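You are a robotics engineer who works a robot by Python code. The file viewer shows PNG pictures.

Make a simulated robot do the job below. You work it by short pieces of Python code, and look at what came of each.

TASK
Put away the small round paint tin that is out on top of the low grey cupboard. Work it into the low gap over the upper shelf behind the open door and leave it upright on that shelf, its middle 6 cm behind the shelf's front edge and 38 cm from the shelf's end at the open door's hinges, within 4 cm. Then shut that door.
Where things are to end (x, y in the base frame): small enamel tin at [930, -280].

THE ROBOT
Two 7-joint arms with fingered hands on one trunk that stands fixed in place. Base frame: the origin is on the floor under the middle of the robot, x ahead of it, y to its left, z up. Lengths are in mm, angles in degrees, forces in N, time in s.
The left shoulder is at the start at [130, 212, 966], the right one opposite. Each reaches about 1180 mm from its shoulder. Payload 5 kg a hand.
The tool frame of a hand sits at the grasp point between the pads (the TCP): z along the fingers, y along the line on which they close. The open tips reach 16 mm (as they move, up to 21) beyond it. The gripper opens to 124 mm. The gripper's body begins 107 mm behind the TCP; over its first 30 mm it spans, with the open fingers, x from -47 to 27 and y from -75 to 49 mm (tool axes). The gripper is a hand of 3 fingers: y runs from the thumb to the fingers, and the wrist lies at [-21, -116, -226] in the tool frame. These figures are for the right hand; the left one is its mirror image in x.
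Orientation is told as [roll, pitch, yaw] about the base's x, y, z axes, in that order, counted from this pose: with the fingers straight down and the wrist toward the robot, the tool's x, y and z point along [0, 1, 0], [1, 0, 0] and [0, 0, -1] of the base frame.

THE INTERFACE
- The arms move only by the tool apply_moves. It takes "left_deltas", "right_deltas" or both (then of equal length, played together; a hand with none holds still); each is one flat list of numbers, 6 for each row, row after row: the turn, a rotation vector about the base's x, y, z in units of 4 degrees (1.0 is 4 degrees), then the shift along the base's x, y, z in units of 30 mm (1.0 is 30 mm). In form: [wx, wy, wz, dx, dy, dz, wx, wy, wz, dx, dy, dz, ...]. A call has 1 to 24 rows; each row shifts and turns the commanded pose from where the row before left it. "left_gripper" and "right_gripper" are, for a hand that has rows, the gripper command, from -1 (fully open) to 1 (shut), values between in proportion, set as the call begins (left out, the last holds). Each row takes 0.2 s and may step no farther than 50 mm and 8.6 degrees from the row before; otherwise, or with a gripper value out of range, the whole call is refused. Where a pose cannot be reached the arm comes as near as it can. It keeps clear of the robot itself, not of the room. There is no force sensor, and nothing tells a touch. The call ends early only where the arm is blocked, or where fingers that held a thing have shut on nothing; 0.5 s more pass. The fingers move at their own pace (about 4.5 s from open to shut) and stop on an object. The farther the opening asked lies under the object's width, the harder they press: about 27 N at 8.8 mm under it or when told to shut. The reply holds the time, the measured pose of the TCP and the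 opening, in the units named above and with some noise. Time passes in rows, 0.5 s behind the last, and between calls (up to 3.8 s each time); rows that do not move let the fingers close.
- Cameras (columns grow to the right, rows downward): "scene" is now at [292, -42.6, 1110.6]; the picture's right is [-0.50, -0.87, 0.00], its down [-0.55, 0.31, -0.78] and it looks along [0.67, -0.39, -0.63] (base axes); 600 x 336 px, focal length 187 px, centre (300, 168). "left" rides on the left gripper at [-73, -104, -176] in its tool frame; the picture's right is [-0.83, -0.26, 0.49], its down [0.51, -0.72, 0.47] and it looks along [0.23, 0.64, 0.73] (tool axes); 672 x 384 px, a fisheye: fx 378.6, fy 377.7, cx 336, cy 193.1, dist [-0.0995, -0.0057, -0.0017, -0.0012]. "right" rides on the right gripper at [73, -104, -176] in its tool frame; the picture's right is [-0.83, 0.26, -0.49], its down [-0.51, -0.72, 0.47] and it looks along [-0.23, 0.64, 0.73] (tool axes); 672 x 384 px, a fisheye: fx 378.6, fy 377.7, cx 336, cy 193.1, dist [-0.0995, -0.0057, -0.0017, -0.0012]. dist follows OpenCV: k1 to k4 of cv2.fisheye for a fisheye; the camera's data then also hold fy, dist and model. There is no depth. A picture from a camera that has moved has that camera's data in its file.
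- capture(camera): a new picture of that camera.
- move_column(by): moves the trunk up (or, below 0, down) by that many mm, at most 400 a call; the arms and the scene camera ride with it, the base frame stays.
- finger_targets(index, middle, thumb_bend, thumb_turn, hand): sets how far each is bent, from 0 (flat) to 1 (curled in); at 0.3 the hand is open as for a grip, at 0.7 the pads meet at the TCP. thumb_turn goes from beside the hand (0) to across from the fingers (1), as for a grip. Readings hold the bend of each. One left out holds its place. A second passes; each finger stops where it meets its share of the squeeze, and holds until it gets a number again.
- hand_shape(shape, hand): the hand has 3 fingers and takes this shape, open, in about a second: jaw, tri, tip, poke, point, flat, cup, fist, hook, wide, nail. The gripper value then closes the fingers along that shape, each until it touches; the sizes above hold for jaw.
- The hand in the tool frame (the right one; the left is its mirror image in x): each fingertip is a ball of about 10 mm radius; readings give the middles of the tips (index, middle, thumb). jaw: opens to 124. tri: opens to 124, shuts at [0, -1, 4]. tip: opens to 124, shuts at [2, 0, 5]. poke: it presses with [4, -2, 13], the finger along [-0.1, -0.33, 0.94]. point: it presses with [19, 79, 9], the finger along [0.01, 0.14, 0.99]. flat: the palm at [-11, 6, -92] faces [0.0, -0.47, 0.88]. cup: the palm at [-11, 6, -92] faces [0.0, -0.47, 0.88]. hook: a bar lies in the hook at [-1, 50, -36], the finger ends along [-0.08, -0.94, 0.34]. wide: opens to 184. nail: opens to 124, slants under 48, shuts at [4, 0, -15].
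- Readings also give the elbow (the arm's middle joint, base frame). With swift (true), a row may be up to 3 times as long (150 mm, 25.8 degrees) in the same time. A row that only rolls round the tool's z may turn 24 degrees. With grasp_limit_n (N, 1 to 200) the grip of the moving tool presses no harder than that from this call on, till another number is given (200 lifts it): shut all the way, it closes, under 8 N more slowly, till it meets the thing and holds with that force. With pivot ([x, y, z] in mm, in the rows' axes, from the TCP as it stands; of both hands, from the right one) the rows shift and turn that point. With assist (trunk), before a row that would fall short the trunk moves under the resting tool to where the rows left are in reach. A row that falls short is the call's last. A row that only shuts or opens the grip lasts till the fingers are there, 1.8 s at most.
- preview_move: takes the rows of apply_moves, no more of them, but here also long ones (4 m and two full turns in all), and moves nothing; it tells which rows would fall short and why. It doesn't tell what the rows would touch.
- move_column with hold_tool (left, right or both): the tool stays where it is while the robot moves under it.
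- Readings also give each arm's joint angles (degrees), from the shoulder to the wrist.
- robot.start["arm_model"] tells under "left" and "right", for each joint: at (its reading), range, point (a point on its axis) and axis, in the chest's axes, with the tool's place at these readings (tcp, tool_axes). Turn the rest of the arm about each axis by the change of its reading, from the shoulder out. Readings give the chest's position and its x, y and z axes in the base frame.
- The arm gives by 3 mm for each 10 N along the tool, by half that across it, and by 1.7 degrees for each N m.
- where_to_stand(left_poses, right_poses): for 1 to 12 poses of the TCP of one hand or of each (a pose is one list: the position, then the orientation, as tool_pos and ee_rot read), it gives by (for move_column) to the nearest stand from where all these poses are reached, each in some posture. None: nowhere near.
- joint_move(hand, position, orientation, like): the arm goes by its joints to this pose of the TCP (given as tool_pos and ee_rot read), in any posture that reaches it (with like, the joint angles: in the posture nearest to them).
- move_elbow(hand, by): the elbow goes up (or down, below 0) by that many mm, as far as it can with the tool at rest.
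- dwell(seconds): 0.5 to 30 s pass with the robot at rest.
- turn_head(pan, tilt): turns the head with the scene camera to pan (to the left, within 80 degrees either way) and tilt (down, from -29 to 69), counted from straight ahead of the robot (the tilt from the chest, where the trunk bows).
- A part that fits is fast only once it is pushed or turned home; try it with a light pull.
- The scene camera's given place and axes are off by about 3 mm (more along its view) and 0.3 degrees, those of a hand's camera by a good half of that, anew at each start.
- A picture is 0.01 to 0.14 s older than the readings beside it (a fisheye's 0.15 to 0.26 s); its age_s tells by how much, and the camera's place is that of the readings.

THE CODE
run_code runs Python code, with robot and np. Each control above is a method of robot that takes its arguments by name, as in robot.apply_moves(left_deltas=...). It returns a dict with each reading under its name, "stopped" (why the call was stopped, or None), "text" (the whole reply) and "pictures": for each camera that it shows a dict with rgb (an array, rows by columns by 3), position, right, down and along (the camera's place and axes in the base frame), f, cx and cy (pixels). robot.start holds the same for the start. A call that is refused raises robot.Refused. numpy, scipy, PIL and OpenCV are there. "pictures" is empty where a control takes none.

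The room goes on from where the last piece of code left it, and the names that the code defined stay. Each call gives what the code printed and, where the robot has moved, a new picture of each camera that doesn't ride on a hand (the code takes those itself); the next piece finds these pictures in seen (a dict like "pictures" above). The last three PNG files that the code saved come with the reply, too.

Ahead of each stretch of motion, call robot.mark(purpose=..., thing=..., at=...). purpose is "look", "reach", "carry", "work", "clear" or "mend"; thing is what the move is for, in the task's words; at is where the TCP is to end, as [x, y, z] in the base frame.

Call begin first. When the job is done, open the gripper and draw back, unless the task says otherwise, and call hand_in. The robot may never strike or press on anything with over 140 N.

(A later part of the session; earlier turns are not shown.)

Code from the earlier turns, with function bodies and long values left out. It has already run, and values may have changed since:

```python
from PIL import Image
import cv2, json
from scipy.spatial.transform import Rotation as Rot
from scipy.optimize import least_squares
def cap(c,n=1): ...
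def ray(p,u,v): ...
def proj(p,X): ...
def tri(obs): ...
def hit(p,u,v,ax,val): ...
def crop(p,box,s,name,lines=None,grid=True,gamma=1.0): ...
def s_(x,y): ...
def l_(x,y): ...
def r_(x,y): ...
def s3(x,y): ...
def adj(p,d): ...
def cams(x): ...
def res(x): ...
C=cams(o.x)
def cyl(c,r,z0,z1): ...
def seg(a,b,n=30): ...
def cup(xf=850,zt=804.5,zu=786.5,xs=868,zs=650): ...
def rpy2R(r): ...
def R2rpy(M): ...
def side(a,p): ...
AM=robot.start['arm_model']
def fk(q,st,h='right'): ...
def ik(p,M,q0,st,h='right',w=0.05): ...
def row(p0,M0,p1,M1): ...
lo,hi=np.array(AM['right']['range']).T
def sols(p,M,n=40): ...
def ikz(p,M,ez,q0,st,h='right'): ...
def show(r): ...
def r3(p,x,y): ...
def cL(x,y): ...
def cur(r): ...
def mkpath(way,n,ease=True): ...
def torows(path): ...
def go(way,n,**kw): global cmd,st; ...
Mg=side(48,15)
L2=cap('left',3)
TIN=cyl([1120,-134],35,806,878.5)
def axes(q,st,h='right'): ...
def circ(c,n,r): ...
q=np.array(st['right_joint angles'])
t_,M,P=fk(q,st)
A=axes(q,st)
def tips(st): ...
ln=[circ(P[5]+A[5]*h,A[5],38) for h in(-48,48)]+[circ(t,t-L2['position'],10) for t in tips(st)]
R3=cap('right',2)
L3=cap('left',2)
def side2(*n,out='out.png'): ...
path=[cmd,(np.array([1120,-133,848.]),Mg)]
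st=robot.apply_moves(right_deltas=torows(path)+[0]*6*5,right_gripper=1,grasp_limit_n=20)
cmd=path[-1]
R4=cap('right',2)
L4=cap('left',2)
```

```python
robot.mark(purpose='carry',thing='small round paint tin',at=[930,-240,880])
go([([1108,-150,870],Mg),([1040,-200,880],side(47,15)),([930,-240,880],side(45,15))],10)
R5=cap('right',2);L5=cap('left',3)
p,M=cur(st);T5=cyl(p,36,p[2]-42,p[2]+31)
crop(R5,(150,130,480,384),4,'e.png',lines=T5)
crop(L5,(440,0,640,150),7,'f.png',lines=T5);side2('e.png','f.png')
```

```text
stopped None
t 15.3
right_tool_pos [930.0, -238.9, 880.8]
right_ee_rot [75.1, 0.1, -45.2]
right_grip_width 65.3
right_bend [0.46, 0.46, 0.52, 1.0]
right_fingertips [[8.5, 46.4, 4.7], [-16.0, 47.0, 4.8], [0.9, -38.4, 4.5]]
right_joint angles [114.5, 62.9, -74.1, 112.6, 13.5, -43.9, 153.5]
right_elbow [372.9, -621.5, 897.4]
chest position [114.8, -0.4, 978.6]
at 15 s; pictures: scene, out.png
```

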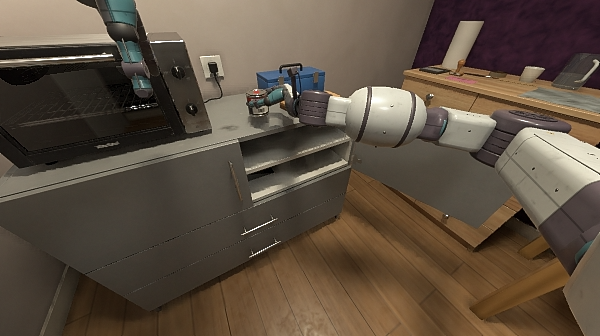

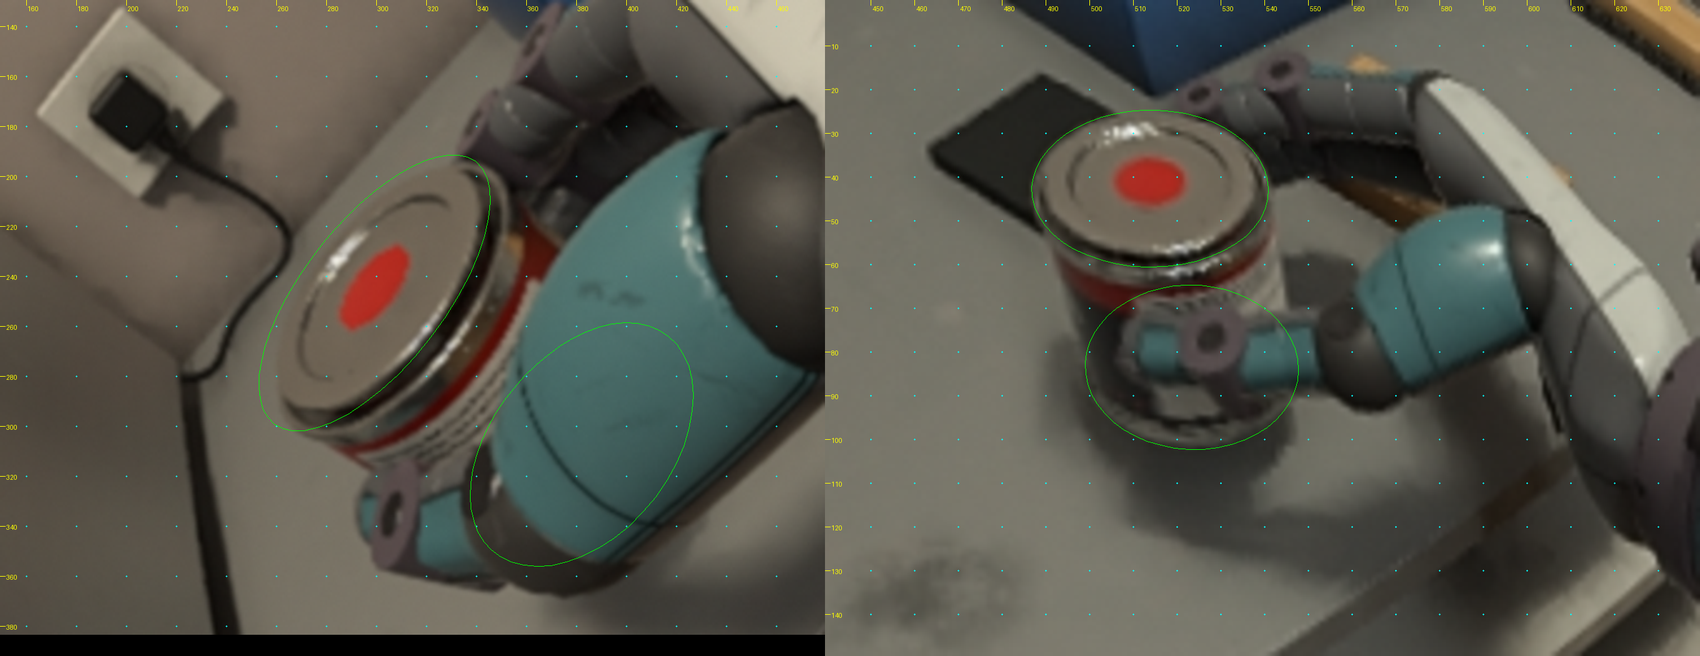

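```python
Ms=side(36,15)
W=[([830,-265,874],side(43,15)),([775,-277,845],side(41,15)),([762,-280,780],side(38,15)),([768,-280,728],Ms),([790,-280,711],Ms)]
path=mkpath([cmd]+[(np.array(p,float),M) for p,M in W],14)
for p,M in path: print(p)
pv=robot.preview_move(right_deltas=torows(path)+row(*path[-1],np.array([928,-280,694.]),Ms));print(pv['text'])
if 'every row is in reach' in pv['text']:
    robot.mark(purpose='carry',thing='small round paint tin',at=[790,-280,711])
    go(W,14)
    R6=cap('right',3);L6=cap('left',3)
    p,M=cur(st);T5=cyl(p,35,p[2]-42,p[2]+31)
    crop(R6,(0,0,672,384),3,'e.png',lines=T5+cup(xs=866,zs=651),gamma=.7)
    crop(L6,(440,60,672,300),5,'f.png',lines=T5+cup(xs=866,zs=651))
```

```text
[ 930. -240.  880.]
[ 919.3 -242.8  879.9]
[ 898.2 -248.3  879.4]
[ 872.7 -254.8  878. ]
[ 847.9 -260.8  876. ]
[ 823.5 -266.5  872.9]
[ 796.5 -272.4  862.9]
[ 776.6 -276.6  847.6]
[ 768.5 -278.5  826.9]
[ 763.2 -279.7  799.1]
[ 762.2 -280.   771.7]
[ 764.7 -280.   744. ]
[ 769.5 -280.   725. ]
[ 781.9 -280.   715.1]
[ 790. -280.  711.]
every row is in reach
right fingertips at the last pose, as now bent (base frame): [[959.0, -313.0, 701.0], [955.0, -318.0, 678.0], [907.0, -246.0, 695.0]]
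stopped None
t 18.8
right_tool_pos [790.9, -281.0, 711.7]
right_ee_rot [75.1, 0.0, -54.2]
right_grip_width 65.7
right_bend [0.46, 0.46, 0.51, 1.0]
right_fingertips [[8.5, 46.4, 4.7], [-16.0, 47.0, 4.8], [-0.1, -38.6, 3.9]]
right_joint angles [74.1, 69.1, -55.1, 127.1, -16.3, -55.0, 169.3]
right_elbow [255.2, -649.2, 806.4]
chest position [114.6, -0.3, 979.0]
at 19 s; pictures: scene, f.png
```

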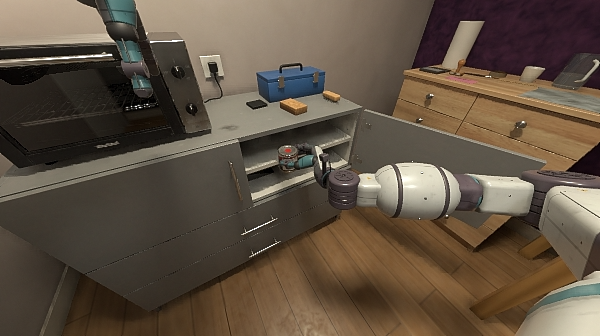

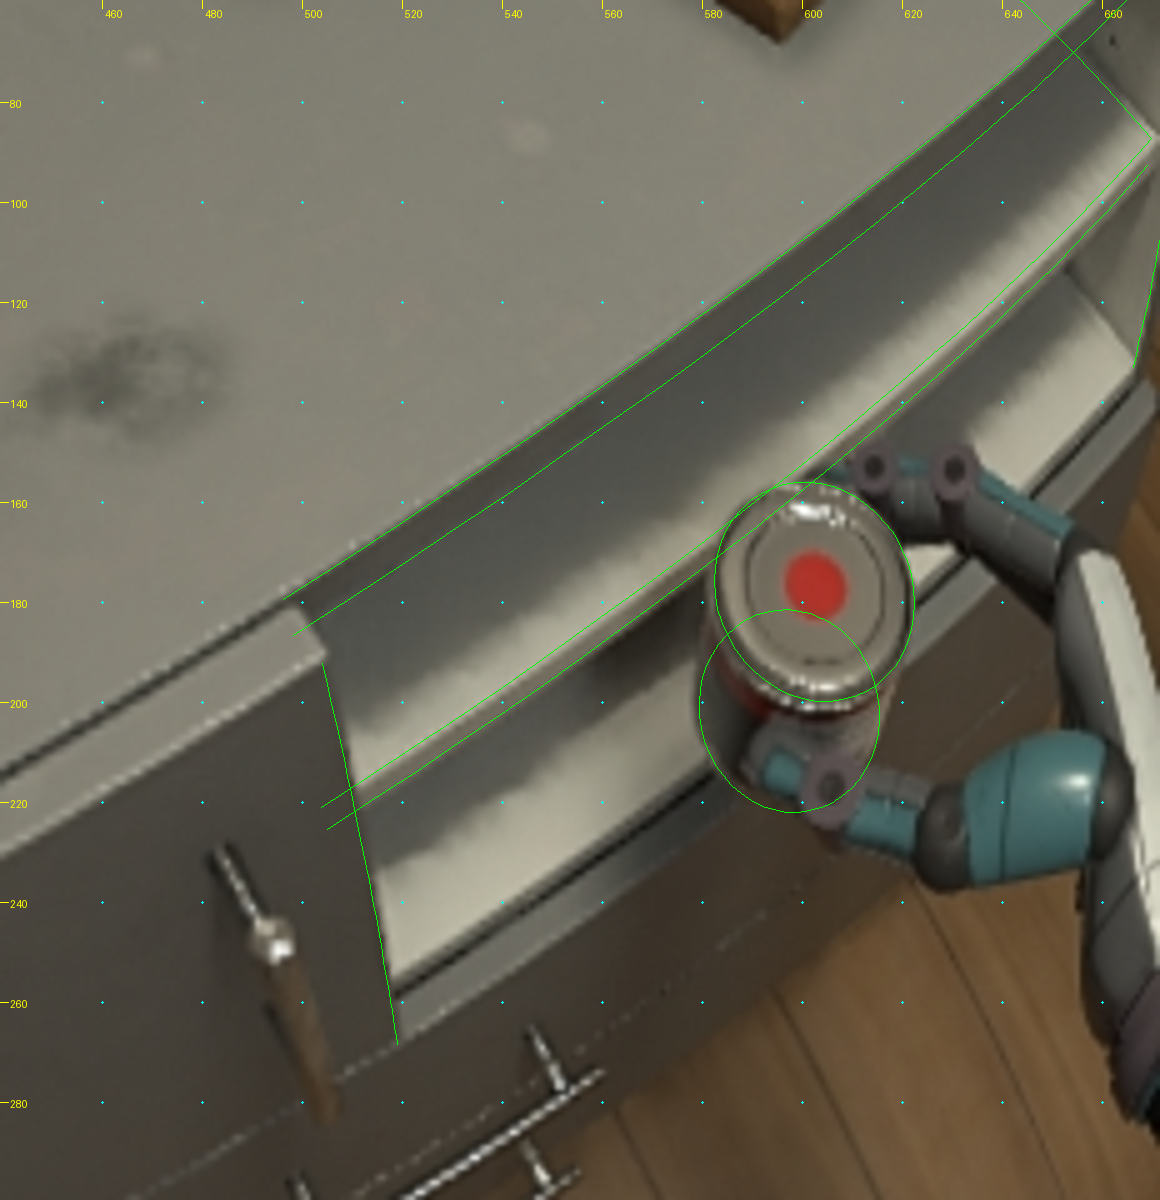

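View /workdir/runs/start0/e.png

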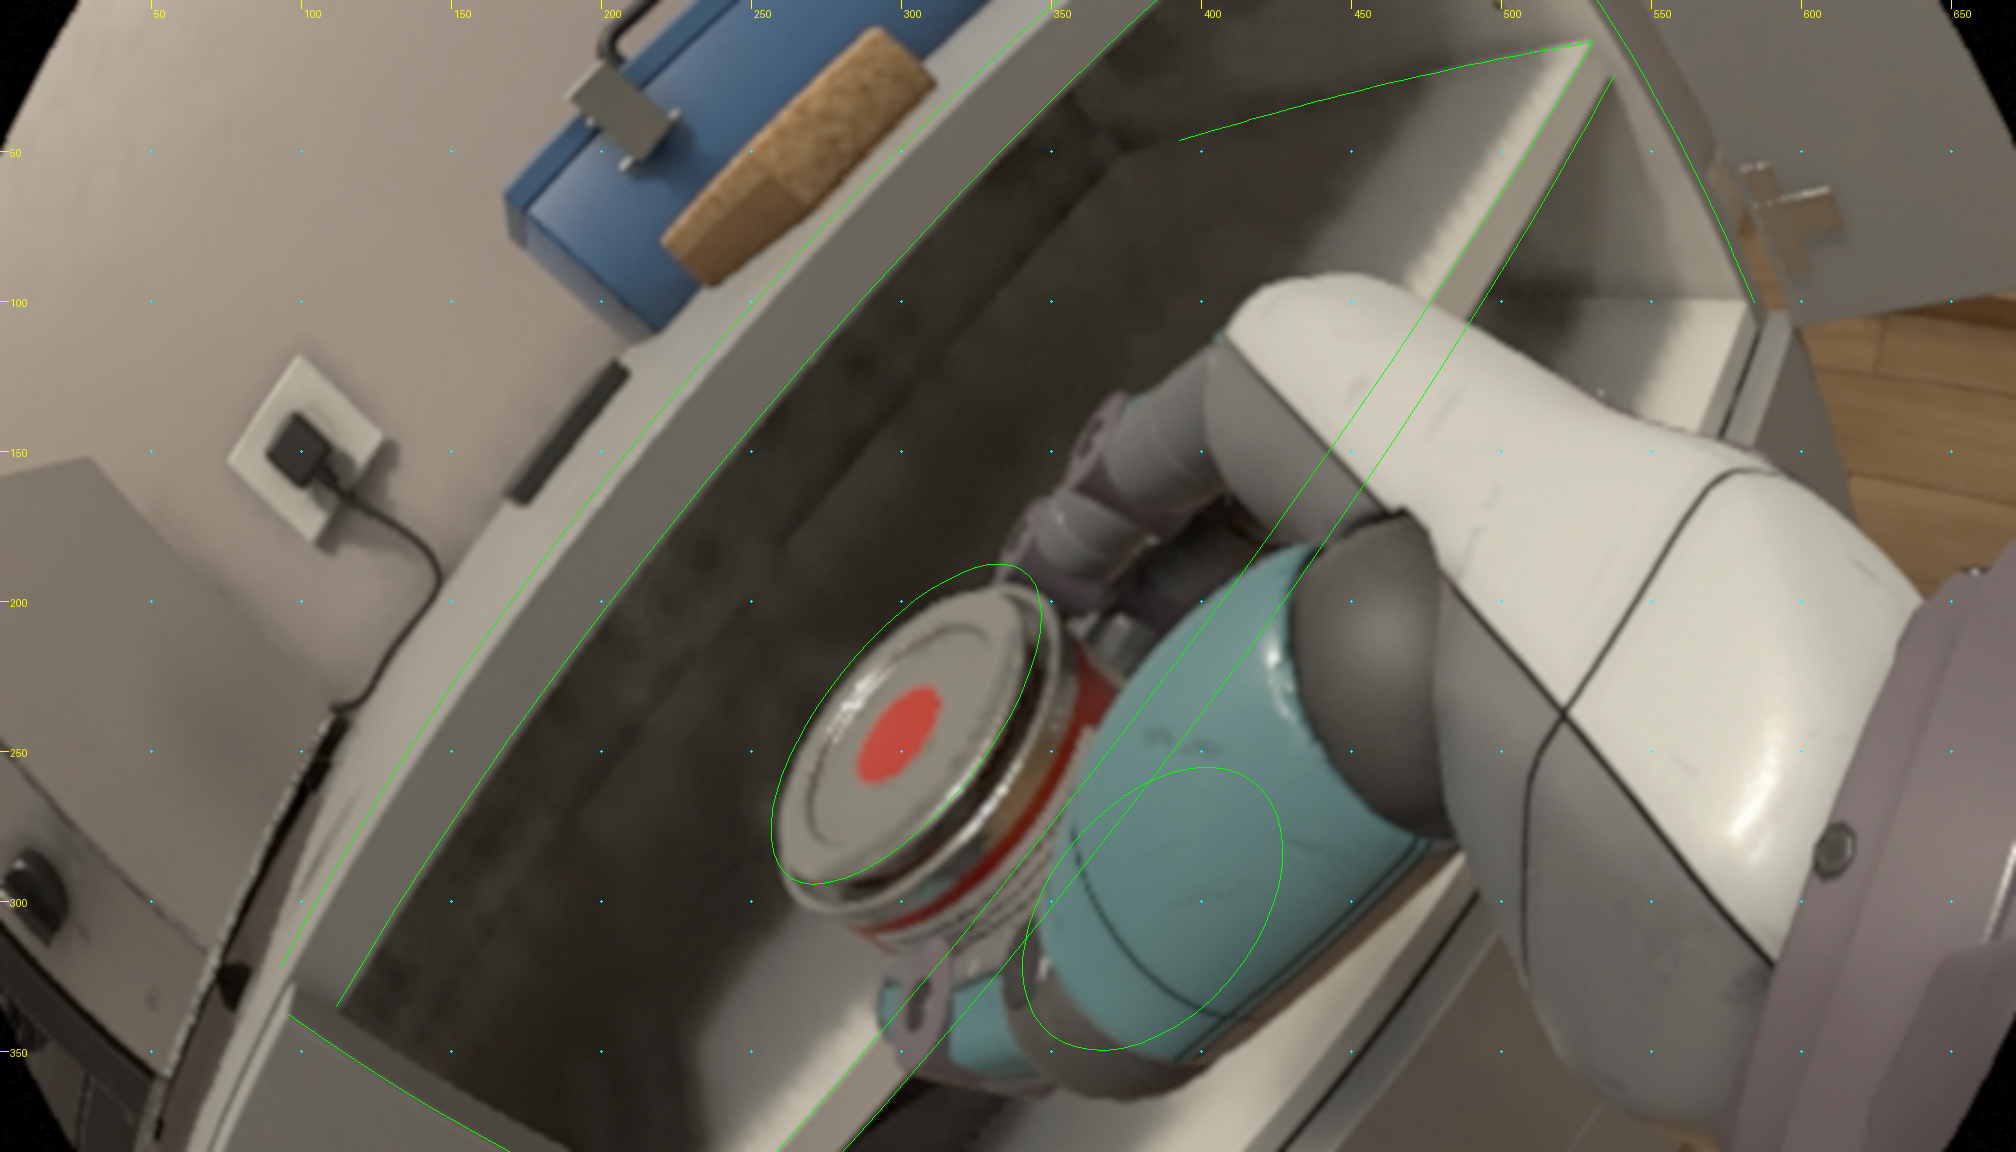

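```python
robot.mark(purpose='carry',thing='small round paint tin',at=[930,-279,694])
W=[([802,-280,710],Ms),([825,-280,709],Ms),([852,-280,708],Ms),([879,-280,707],Ms),([902,-279.5,706],Ms),([919,-279,704.5],Ms),([928,-279,702],Ms),([930,-279,698.5],Ms),([930,-279,695.5],Ms),([930,-279,693.5],Ms)]
path=[cmd]+[(np.array(p,float),M) for p,M in W]
st=robot.apply_moves(right_deltas=torows(path));cmd=path[-1];show(st)
R7=cap('right',3);S7=cap('scene',3)
T7=cyl([928,-280],35,651,723)
crop(R7,(150,100,480,384),4,'e.png',lines=T7+cup(xs=866,zs=651),gamma=.7)
crop(S7,(230,110,340,200),12,'f.png',lines=T7,gamma=.7);side2('e.png','f.png')
def dot(p,box):
    x0,y0,x1,y1=box;a=p['rgb'][y0:y1,x0:x1].astype(float)
    m=((a[...,0]>2*a[...,1]+8)).astype(np.uint8);n,l,s,c=cv2.connectedComponentsWithStats(m)
    return [(c[i]+[x0,y0],s[i,4]) for i in range(1,n) if s[i,4]>20]
for p in (R4,R5,R6,R7): print(dot(p,(270,215,325,275)))
```

```text
stopped None
t 21.0
right_tool_pos [929.1, -278.8, 698.2]
right_ee_rot [75.2, -0.3, -54.2]
right_grip_width 65.6
right_bend [0.46, 0.46, 0.51, 1.0]
right_fingertips [[8.5, 46.4, 4.7], [-15.9, 48.4, 3.9], [1.5, -39.4, 3.5]]
right_joint angles [71.8, 50.0, -39.2, 106.8, -8.5, -44.2, 147.5]
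right_elbow [316.2, -564.7, 697.7]
chest position [113.3, 0.6, 979.1]
[(array([297.4, 245.9]), np.int32(506))]
[(array([299.5, 244.6]), np.int32(515))]
[(array([299.1, 244.5]), np.int32(497))]
[]
at 21 s; pictures: scene, out.png
```

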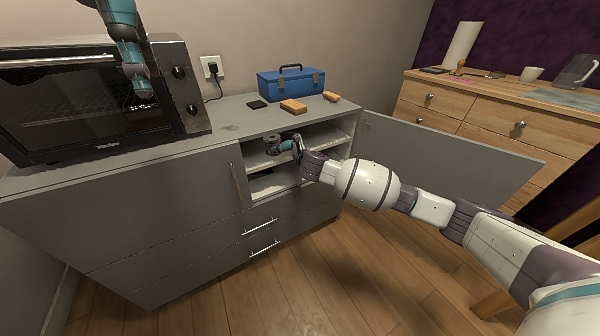

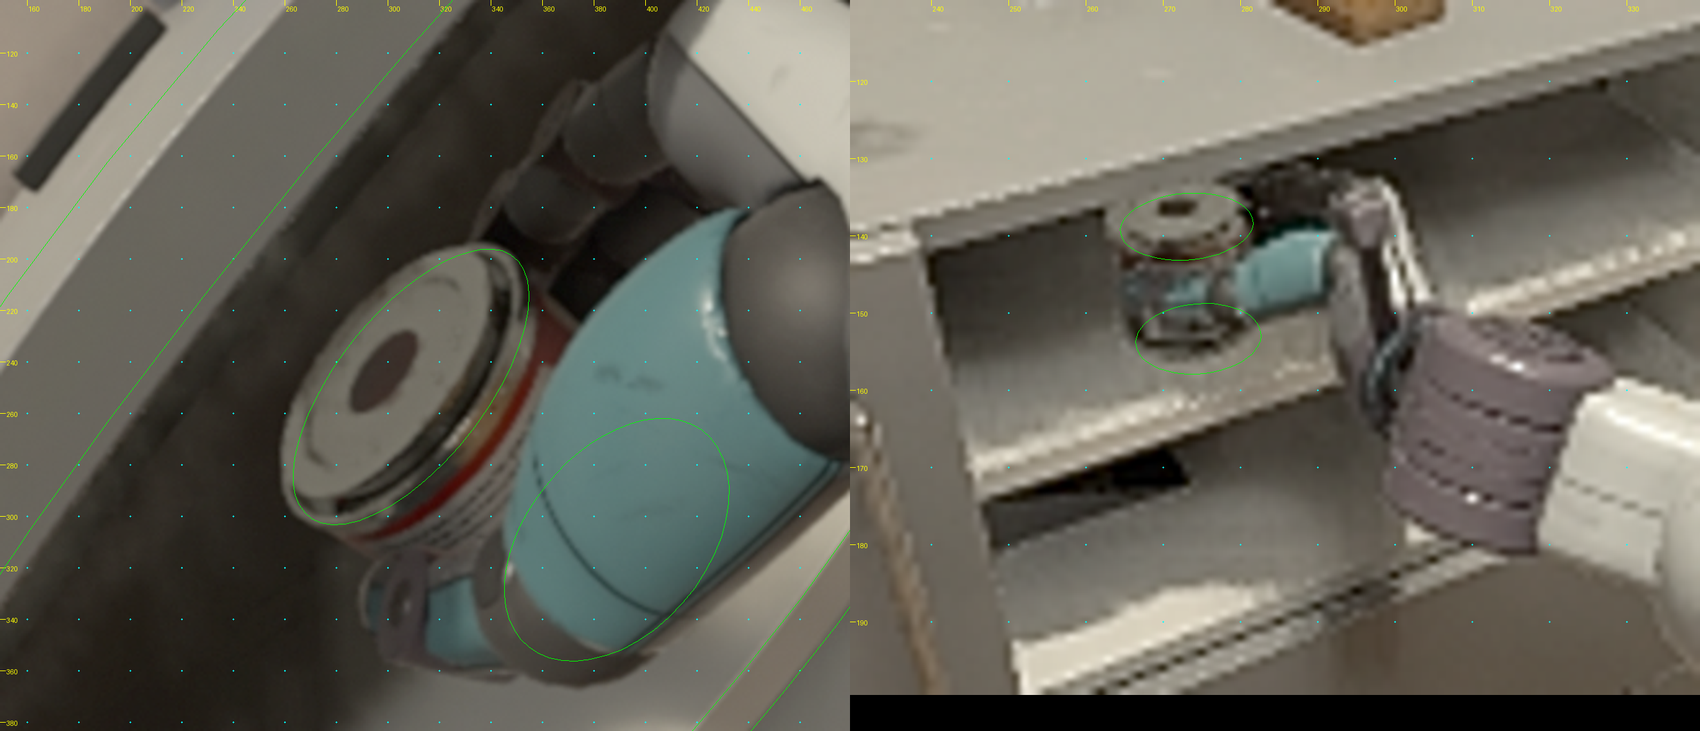

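```python
R8=cap('right',3)
def Rc(p): return np.c_[p['right'],p['down'],p['along']]
M6=rpy2R([75.1,0,-54.2]);off=Rc(R6).T@(np.array([790.9,-281,711.7])-R6['position'])
for p in (R4,R5,R7,R8): print(p['position'],p['position']+Rc(p)@off)
crop(R8,(240,170,400,340),7,'e.png',gamma=.7);crop(R6,(240,170,400,340),7,'f.png',gamma=.7);side2('e.png','f.png')
```

```text
[ 938.8 -174.3  964.7] [1119.8 -132.5  848.5]
[ 748.3 -274.3  996.7] [ 931.7 -241.9  881.2]
[ 744.4 -284.2  812.1] [ 931.1 -281.4  697.4]
[ 744.4 -284.2  812.1] [ 931.1 -281.4  697.4]
at 21 s; pictures: out.png
```

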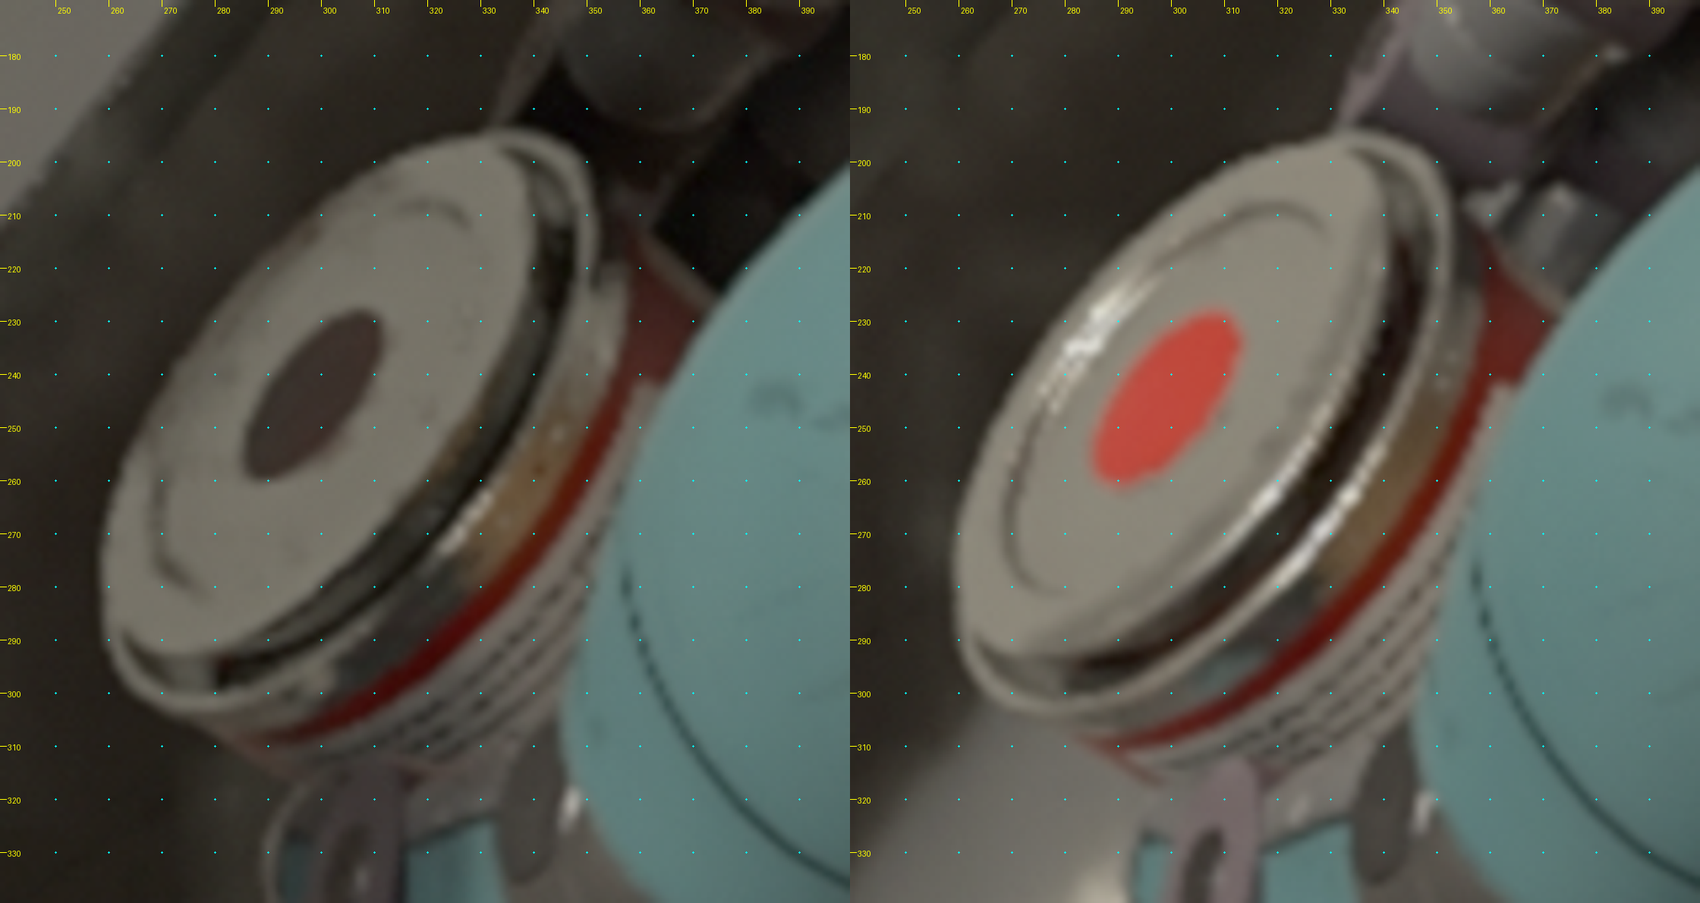

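```python
robot.mark(purpose='clear',thing='small round paint tin',at=[775,-375,715])
W=[[930,-279,695.5],[930,-279,697],[930,-279,697.5],[930,-279,698],[930,-279,698],[927,-281,698.5],[918,-287.5,700],[903,-298.5,702],[883,-313,704],[858,-330,706],[830,-347,708],[805,-360,710],[786,-370,713],[775,-375,715]]
path=[cmd]+[(np.array(p,float),Ms) for p in W]
st=robot.apply_moves(right_deltas=torows(path),right_gripper=-0.65);cmd=path[-1];show(st)
R9=cap('right',3);S9=cap('scene',3);L9=cap('left',3)
T7=cyl([929,-280],35,653,725)
crop(R9,(100,150,400,384),4,'e.png',lines=T7+cup(xs=866,zs=652),gamma=.7)
crop(S9,(230,110,340,200),11,'f.png',lines=T7,gamma=.7);side2('e.png','f.png')
```

```text
stopped None
t 24.2
right_tool_pos [772.6, -375.0, 714.8]
right_ee_rot [74.9, 0.0, -54.3]
right_grip_width 103.7
right_bend [0.37, 0.37, 0.37, 0.98]
right_fingertips [[8.2, 61.5, 5.7], [-15.8, 61.5, 5.3], [0.2, -62.3, 3.7]]
right_joint angles [36.0, 61.4, -7.2, 124.8, -5.1, -39.5, 147.0]
right_elbow [138.7, -630.5, 732.9]
chest position [113.4, 0.5, 979.1]
at 24 s; pictures: scene, out.png
```

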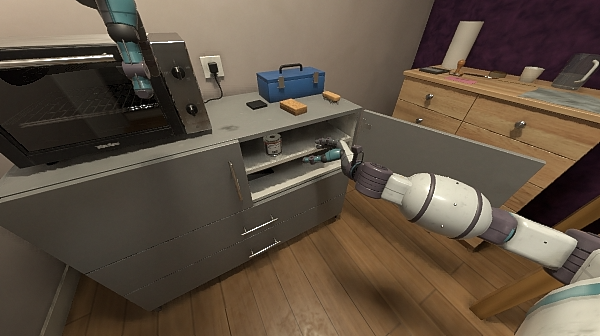

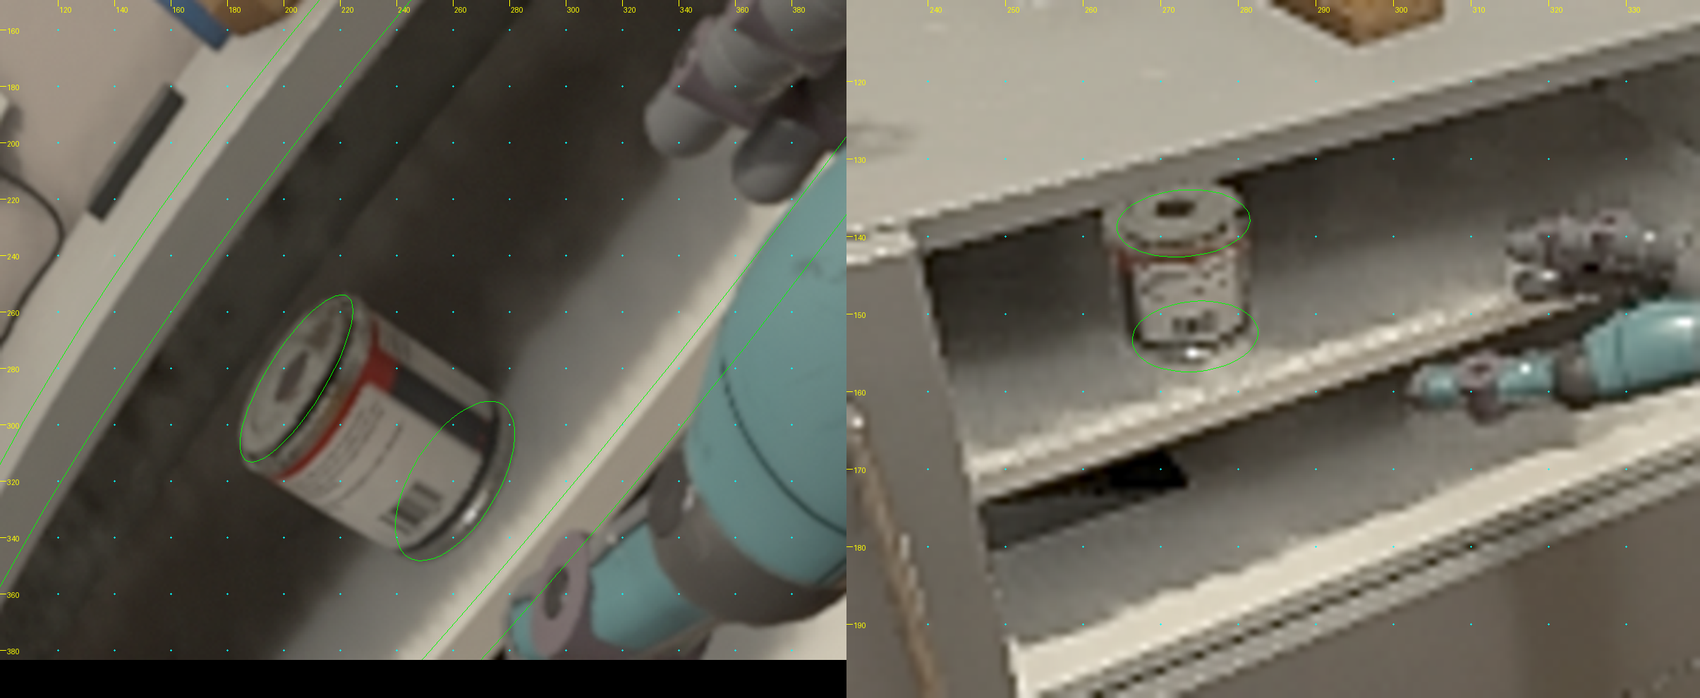

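```python
cR=lambda x,y:(C['R'],)+r_(x,y)[1:]
print('door top',[hit(*cR(*k),2,800) for k in [(1443,786),(1494,800),(1431,1495),(1497,1495)]],hit(*r3(C['S'],1636,488),2,800),hit(*r3(C['S'],1431,684),2,486))
H=np.array([830,-676.])
def dp(th,rho,off,z):
    t=np.radians(th);u=np.array([-np.sin(t),np.cos(t)]);n=np.array([-np.cos(t),-np.sin(t)])
    return np.r_[H+rho*u+off*n,z]
def ddoor(X,th):
    t=np.radians(th);u=np.array([-np.sin(t),np.cos(t)]);n=np.array([-np.cos(t),-np.sin(t)])
    c=np.array([(X[:2]-H)@u,(X[:2]-H)@n,X[2]])
    return np.linalg.norm(c-np.clip(c,[0,-18,486],[545,0,800]))
def dbox(X,a,b): return np.linalg.norm(X-np.clip(X,a,b))
def iks(p,M,q0):
    def f(q):
        t,Rt,_=fk(q,st)
        return np.r_[t-p,5*np.degrees(Rot.from_matrix(Rt@M.T).as_rotvec()),.05*(q-q0),.04*np.maximum(0,q-hi+25),.04*np.maximum(0,lo+25-q)]
    o=least_squares(f,np.clip(q0,lo+.01,hi-.01),bounds=(lo,hi));return o.x,np.linalg.norm(o.fun[:6])
def sim(path,ths,every=2):
    q=np.array(st['right_joint angles'])
    for i,((p,M),th) in enumerate(zip(path,ths)):
        q,e=iks(p,M,q);P=fk(q,st)[2]
        sp=[(P[3],85),(P[3]*.7+P[5]*.3,55),(P[3]*.35+P[5]*.65,80),(P[5],55),((P[1]+P[3])/2,70)]
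        if i%every==0 or i==len(path)-1: print(round(th),p.round(),q.round(),round(e),'el',P[3].round(),'door',round(min(ddoor(c,th)-r for c,r in sp)),'table',round(min(dbox(c,[-1000,-1600,0],[190,-810,780])-r for c,r in sp)))
for a0,a1,pp in [(75,30,55),(55,35,50)]:
    print(a0,a1,pp)
    W=[cmd,(np.array([720,-470,830.]),side(42,25)),(np.array([620,-650,875.]),side((42+a0)/2,pp-10)),(dp(108,320,25,865),side(a0,pp)),(dp(108,320,50,820),side(a0,pp)),(dp(108,320,45,755),side(a0,pp))]
    p1=mkpath(W,20);ths=np.linspace(108,0,19)
    p2=[(dp(t,320,12,755),side(a1+(a0-a1)*t/108,pp)) for t in ths]
    sim(p1+p2,[108]*21+list(ths))
```

```text
door top [array([ 825.5, -659.3,  800. ]), array([ 831.8, -675.4,  800. ]), array([ 619.9, -725.3,  800. ]), array([ 628. , -741.8,  800. ])] [ 311.6 -839.2  800. ] [ 310.8 -838.4  486. ]
75 30 55
108 [ 775. -375.  715.] [ 36.  62.  -8. 124.  -5. -39. 147.] 0 el [ 140. -630.  731.] door 173 table 95
108 [ 761. -398.  755.] [ 31.  71.  -0. 127.   3. -38. 148.] 0 el [ 132. -664.  806.] door 154 table 64
108 [ 736. -442.  810.] [  9.  74.  29. 127.  26. -35. 130.] 0 el [  92. -676.  852.] door 171 table 67
108 [ 707. -494.  841.] [ -2.  71.  49. 125.  54. -35. 100.] 0 el [  54. -672.  856.] door 155 table 72
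108 [ 672. -556.  861.] [ -4.  68.  60. 118.  79. -44.  69.] 0 el [  32. -666.  849.] door 136 table 74
108 [ 636. -622.  874.] [ -3.  67.  66. 110.  92. -56.  48.] 0 el [  28. -664.  845.] door 120 table 74
108 [ 596. -688.  875.] [ -2.  67.  70. 101. 100. -66.  31.] 0 el [  29. -664.  843.] door 105 table 74
108 [ 550. -756.  871.] [ -0.  68.  73.  90. 105. -76.  14.] 0 el [  34. -667.  848.] door 97 table 74
108 [ 535. -808.  857.] [  0.  71.  71.  79. 108. -81.   0.] 0 el [  54. -675.  867.] door 97 table 76
108 [ 541. -822.  789.] [  0.  70.  64.  76. 110. -76.  -5.] 0 el [  50. -671.  855.] door 50 table 67
108 [ 540. -818.  755.] [  1.  68.  61.  77. 110. -74.  -7.] 0 el [  43. -667.  843.] door 26 table 54
102 [ 519. -754.  755.] [ -3.  61.  66.  92. 104. -71.   3.] 0 el [  -6. -646.  812.] door 25 table 39
90 [ 510. -688.  755.] [ -6.  55.  68. 106.  97. -67.  17.] 0 el [ -45. -623.  792.] door 40 table 53
78 [ 514. -621.  755.] [ -8.  52.  68. 118.  88. -63.  31.] 0 el [ -66. -610.  784.] door 82 table 93
66 [ 533. -557.  755.] [ -8.  53.  64. 128.  77. -61.  48.] 0 el [ -63. -612.  783.] door 134 table 113
54 [ 564. -498.  755.] [ -5.  57.  57. 135.  64. -62.  67.] 0 el [ -30. -629.  792.] door 146 table 96
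42 [ 607. -446.  755.] [ -1.  66.  47. 138.  51. -64.  88.] 0 el [  32. -660.  826.] door 157 table 72
30 [ 660. -405.  755.] [  2.  82.  38. 137.  42. -64. 111.] 0 el [ 122. -688.  914.] door 166 table 96
18 [ 720. -375.  755.] [ -4. 100.  37. 133.  39. -63. 132.] 0 el [ 225. -678. 1018.] door 173 table 189
6 [ 785. -359.  755.] [-10. 113.  41. 125.  40. -64. 143.] 0 el [ 308. -643. 1070.] door 178 table 270
0 [ 818. -356.  755.] [-13. 118.  42. 121.  42. -64. 145.] 0 el [ 342. -624. 1084.] door 180 table 302
55 35 50
108 [ 775. -375.  715.] [ 36.  62.  -8. 124.  -5. -39. 147.] 0 el [ 140. -630.  731.] door 173 table 95
108 [ 761. -398.  755.] [ 31.  71.  -0. 127.   3. -38. 148.] 0 el [ 132. -664.  806.] door 154 table 64
108 [ 736. -442.  810.] [  9.  74.  29. 127.  26. -35. 130.] 0 el [  92. -676.  852.] door 171 table 67
108 [ 707. -494.  841.] [ -2.  71.  48. 125.  51. -36. 104.] 0 el [  53. -672.  853.] door 158 table 72
108 [ 672. -556.  861.] [ -5.  67.  60. 121.  71. -42.  80.] 0 el [  24. -664.  845.] door 143 table 75
108 [ 636. -622.  874.] [ -5.  65.  67. 115.  84. -51.  62.] 0 el [   8. -657.  836.] door 127 table 78
108 [ 596. -688.  875.] [ -5.  63.  72. 107.  91. -59.  47.] 0 el [  -1. -653.  830.] door 111 table 80
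108 [ 550. -756.  871.] [ -5.  62.  76.  99.  96. -67.  33.] 0 el [  -6. -650.  827.] door 103 table 81
108 [ 535. -808.  857.] [ -4.  64.  76.  90.  98. -70.  23.] 0 el [   6. -657.  837.] door 95 table 78
108 [ 541. -822.  789.] [ -3.  62.  69.  88.  99. -65.  18.] 0 el [   1. -651.  822.] door 51 table 50
108 [ 540. -818.  755.] [ -3.  61.  66.  88.  99. -62.  16.] 0 el [  -6. -645.  810.] door 35 table 25
102 [ 519. -754.  755.] [ -6.  55.  69. 101.  94. -61.  25.] 0 el [ -48. -622.  791.] door 41 table 30
90 [ 510. -688.  755.] [ -8.  51.  69. 113.  87. -59.  36.] 0 el [ -79. -602.  779.] door 46 table 65
78 [ 514. -621.  755.] [ -9.  49.  68. 124.  79. -58.  48.] 0 el [ -91. -592.  773.] door 77 table 108
66 [ 533. -557.  755.] [ -8.  50.  63. 132.  68. -58.  62.] 0 el [ -81. -596.  770.] door 116 table 129
54 [ 564. -498.  755.] [ -4.  54.  56. 137.  57. -61.  77.] 0 el [ -43. -616.  775.] door 136 table 109
42 [ 607. -446.  755.] [  1.  63.  45. 140.  46. -63.  94.] 0 el [  20. -649.  802.] door 154 table 78
30 [ 660. -405.  755.] [  7.  78.  33. 138.  38. -63. 113.] 0 el [ 105. -683.  881.] door 168 table 77
18 [ 720. -375.  755.] [  1.  98.  31. 133.  34. -59. 135.] 0 el [ 207. -682. 1009.] door 178 table 177
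6 [ 785. -359.  755.] [ -6. 111.  35. 126.  34. -56. 146.] 0 el [ 289. -651. 1068.] door 184 table 259
0 [ 818. -356.  755.] [ -9. 115.  37. 121.  36. -55. 148.] 0 el [ 321. -634. 1083.] door 184 table 289
at 24 s; pictures: none, as the robot has not moved
```

```python
robot.mark(purpose='look',thing='open door and the table behind it',at=[775,-375,715])
r=robot.turn_head(pan=-60,tilt=36);show(r)
S10=cap('scene',3)
bx=[seg([190,-810,780],[190,-1600,780]),seg([190,-810,780],[-200,-810,780]),seg(dp(107.5,0,0,800),dp(107.5,545,0,800)),seg(dp(107.5,545,-18,486),dp(107.5,545,-18,800))]
crop(S10,(0,0,600,336),3,'g.png',lines=bx,gamma=.8)
```

```text
stopped None
t 25.6
right_tool_pos [772.8, -375.1, 715.4]
right_ee_rot [75.0, 0.0, -54.3]
right_grip_width 103.7
right_bend [0.37, 0.37, 0.37, 0.98]
right_fingertips [[8.2, 61.5, 5.7], [-15.8, 61.5, 5.3], [0.2, -62.3, 3.7]]
right_joint angles [35.9, 61.4, -7.2, 124.9, -5.2, -39.6, 147.1]
right_elbow [142.1, -631.0, 729.0]
chest position [113.6, 0.5, 979.1]
at 26 s; pictures: scene, g.png
```

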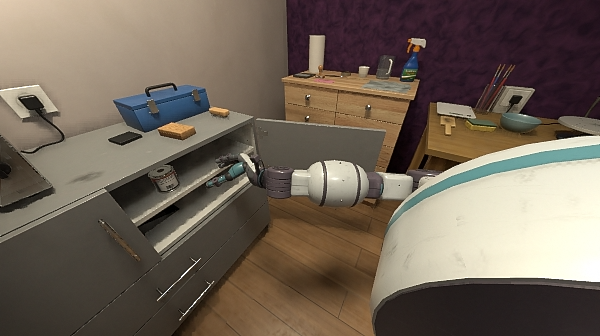

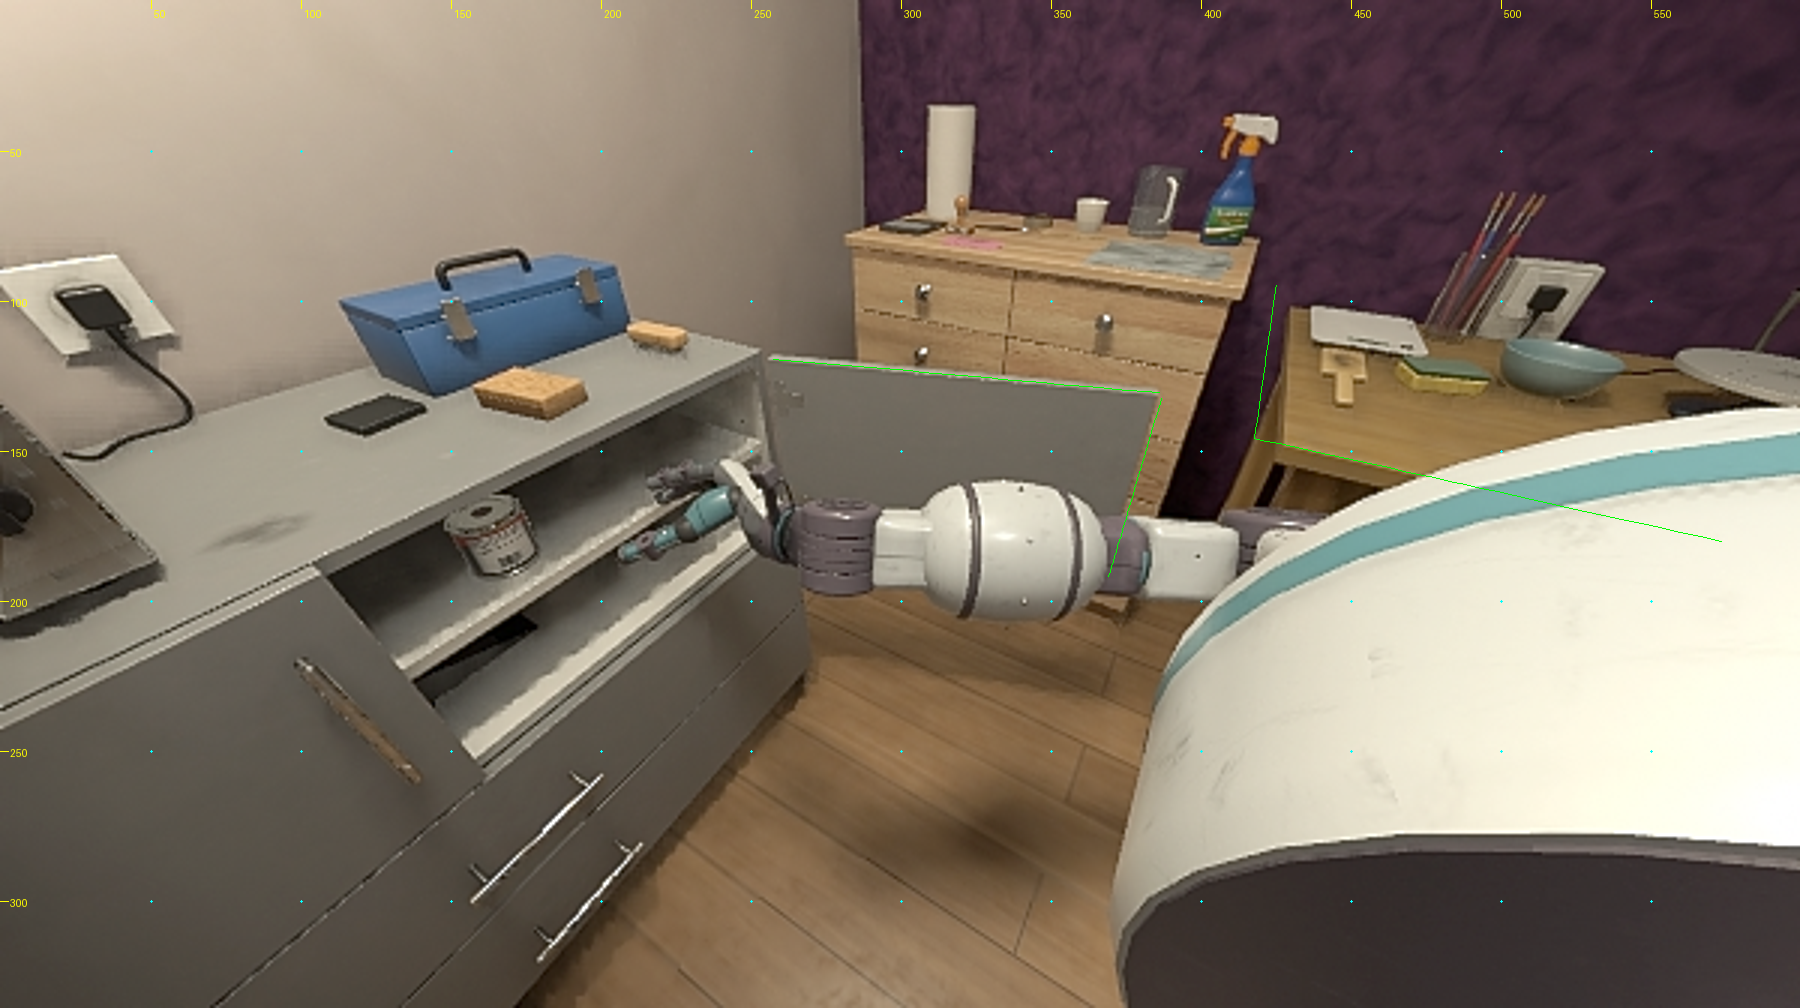

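```python
print('table corner',hit(*r3(S10,1277,443),2,750))
HS=[([8,10,5],10),([-16,10,5],10),([0,-11,4],10),([9,33,-10],11),([-16,33,-10],11),([10,52,-32],12),([-16,52,-32],12),([0,-30,-14],12),([0,-43,-48],14),([8,-35,-85],22),([10,50,-85],14),([-20,50,-85],14)]
def lead(M,th,z):
    d=np.array([np.cos(np.radians(th)),np.sin(np.radians(th)),0]);best=[]
    for c,r in HS:
        w=M@np.array(c);h=max(0,z+w[2]-800)
        best.append(w@d+np.sqrt(r*r-h*h) if h<r else -99)
    return max(best),int(np.argmax(best))
def ori(t): return side(np.interp(t,[0,108],[18,72]),np.interp(t,[0,30,75,108],[30,38,58,60]))
ZP=760;RHO=330
Wd=[(np.array([735,-440,810.]),side(42,24)),(np.array([640,-620,868.]),side(56,45)),(dp(108,RHO,5,866),side(70,58)),(dp(108,RHO,50,835),ori(108))]
p1=mkpath([cmd]+Wd,18)
ths=np.linspace(108,0,19)
p2=[(dp(108,RHO,55,790),ori(108)),(dp(108,RHO,45,765),ori(108))]+[(dp(t,RHO,lead(ori(t),t,ZP)[0],ZP),ori(t)) for t in ths]
print([(round(t),round(lead(ori(t),t,ZP)[0]),lead(ori(t),t,ZP)[1]) for t in ths])
sim(p1+p2,[108]*21+list(ths))
print('hand-door',[round(min(ddoor(p+M@np.array(c),108)-r for c,r in HS+[([-15,-30,-130],45),([-21,-85,-185],45)])) for p,M in p1])
print(robot.preview_move(right_deltas=torows(p1[::2]+p2[::2]))['text'])
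```

```text
table corner [ 157.4 -876.6  750. ]
[(108, 24, 7), (102, 22, 7), (96, 21, 7), (90, 19, 7), (84, 18, 7), (78, 16, 2), (72, 16, 0), (66, 17, 0), (60, 17, 0), (54, 18, 0), (48, 18, 0), (42, 19, 0), (36, 19, 0), (30, 19, 0), (24, 20, 0), (18, 20, 0), (12, 20, 0), (6, 21, 0), (0, 21, 0)]
108 [ 775. -375.  715.] [ 36.  62.  -8. 124.  -5. -39. 147.] 0 el [ 140. -630.  731.] door 173 table 95
108 [ 762. -396.  757.] [ 31.  72.  -1. 127.   4. -38. 148.] 0 el [ 135. -666.  813.] door 151 table 63
108 [ 736. -438.  809.] [  9.  75.  29. 127.  29. -35. 127.] 0 el [  96. -678.  858.] door 170 table 69
108 [ 706. -494.  839.] [ -1.  72.  49. 124.  59. -37.  93.] 0 el [  59. -674.  859.] door 153 table 72
108 [ 673. -561.  861.] [ -2.  69.  59. 117.  80. -48.  66.] 0 el [  42. -669.  850.] door 136 table 73
108 [ 636. -626.  868.] [ -1.  68.  65. 110.  90. -59.  48.] 0 el [  36. -666.  846.] door 122 table 73
108 [ 581. -686.  868.] [ -1.  65.  70. 103.  96. -68.  32.] 0 el [  21. -659.  832.] door 108 table 75
108 [ 530. -745.  867.] [ -1.  64.  75.  96.  99. -78.  18.] 0 el [  16. -658.  831.] door 106 table 76
108 [ 520. -799.  859.] [ -1.  68.  75.  86. 101. -81.   6.] 0 el [  34. -667.  850.] door 103 table 74
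108 [ 532. -826.  835.] [ -0.  70.  71.  80. 102. -79.   1.] 0 el [  47. -672.  859.] door 89 table 74
108 [ 530. -821.  765.] [ -0.  66.  65.  82. 102. -74.  -2.] 0 el [  30. -662.  836.] door 40 table 61
102 [ 512. -767.  760.] [ -3.  60.  68.  95.  97. -72.   7.] 0 el [ -11. -642.  808.] door 36 table 47
90 [ 500. -695.  760.] [ -5.  54.  70. 110.  90. -69.  22.] 0 el [ -52. -617.  784.] door 47 table 66
78 [ 504. -623.  760.] [ -6.  51.  69. 122.  80. -67.  39.] 0 el [ -71. -602.  772.] door 79 table 110
66 [ 522. -557.  760.] [ -5.  49.  64. 132.  71. -65.  56.] 0 el [ -71. -595.  757.] door 130 table 130
54 [ 553. -496.  760.] [  0.  50.  55. 138.  58. -64.  74.] 0 el [ -48. -596.  740.] door 144 table 129
42 [ 595. -443.  760.] [  9.  52.  42. 142.  43. -66.  92.] 0 el [   2. -605.  722.] door 160 table 120
30 [ 648. -400.  760.] [ 24.  54.  22. 143.  27. -71. 107.] 0 el [  75. -605.  697.] door 176 table 120
18 [ 709. -368.  760.] [ 42.  49.   4. 139.  14. -79. 113.] 0 el [ 162. -576.  656.] door 189 table 149
6 [ 775. -350.  760.] [ 54.  42.  -7. 132.   3. -82. 115.] 0 el [ 237. -527.  622.] door 199 table 201
0 [ 809. -346.  760.] [ 58.  39. -11. 128.  -2. -83. 116.] 0 el [ 268. -504.  612.] door 203 table 231
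hand-door [197, 191, 179, 162, 145, 128, 114, 103, 91, 80, 71, 61, 54, 46, 44, 45, 47, 41, 42]
every row is in reach
right fingertips at the last pose, as now bent (base frame): [[834.0, -401.0, 765.0], [823.0, -405.0, 744.0], [792.0, -286.0, 759.0]]
at 26 s; pictures: scene
```

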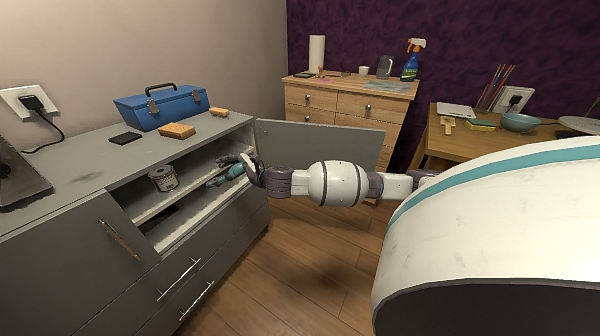

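```python
robot.mark(purpose='reach',thing='open door',at=[float(v) for v in Wd[-1][0].round()])
go(Wd,19,right_gripper=1)
R11=cap('right',2);S11=cap('scene',2)
def dl(th): return [seg(dp(th,0,0,800),dp(th,545,0,800)),seg(dp(th,0,-18,800),dp(th,545,-18,800)),seg(dp(th,545,0,486),dp(th,545,0,800))]
crop(R11,(0,0,672,384),2,'e.png',lines=dl(107.5),gamma=.8)
crop(S11,(230,0,500,230),3,'f.png',lines=dl(107.5),gamma=.8);side2('e.png','f.png')
sim(p2,[108]*2+list(ths))
```

```text
stopped None
t 29.8
right_tool_pos [530.5, -823.8, 835.5]
right_ee_rot [30.4, 0.0, -18.3]
right_grip_width 0.0
right_bend [0.71, 0.72, 0.71, 1.0]
right_fingertips [[8.4, 5.2, 4.6], [-15.2, 2.8, 3.1], [0.0, -7.2, 2.7]]
right_joint angles [-3.8, 69.8, 73.2, 80.8, 103.4, -78.1, 0.8]
right_elbow [42.2, -674.0, 866.9]
chest position [113.6, 0.6, 978.8]
108 [ 533. -830.  790.] [ -4.  69.  68.  80. 104. -74.  -3.] 0 el [  36. -669.  857.] door 61 table 75
108 [ 524. -801.  760.] [ -5.  65.  67.  86. 103. -72.  -1.] 0 el [  11. -658.  836.] door 44 table 59
96 [ 504. -731.  760.] [ -8.  57.  71. 102.  95. -68.  14.] 0 el [ -40. -632.  808.] door 44 table 54
84 [ 500. -659.  760.] [-10.  53.  71. 116.  87. -65.  30.] 0 el [ -72. -612.  793.] door 66 table 89
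72 [ 511. -589.  760.] [ -9.  51.  68. 127.  77. -63.  48.] 0 el [ -80. -603.  784.] door 108 table 122
60 [ 536. -526.  760.] [ -6.  51.  62. 135.  65. -61.  66.] 0 el [ -69. -601.  767.] door 137 table 124
48 [ 573. -469.  760.] [  1.  53.  51. 141.  50. -62.  85.] 0 el [ -32. -609.  751.] door 152 table 116
36 [ 621. -420.  760.] [ 12.  57.  34. 143.  34. -66. 104.] 0 el [  32. -622.  737.] door 168 table 103
24 [ 678. -383.  760.] [ 32.  57.  11. 141.  20. -73. 116.] 0 el [ 117. -616.  708.] door 183 table 109
12 [ 741. -357.  760.] [ 49.  49.  -5. 136.   9. -81. 118.] 0 el [ 201. -571.  657.] door 194 table 154
0 [ 809. -346.  760.] [ 59.  41. -13. 128.  -1. -83. 119.] 0 el [ 268. -521.  627.] door 203 table 214
at 30 s; pictures: scene, out.png
```

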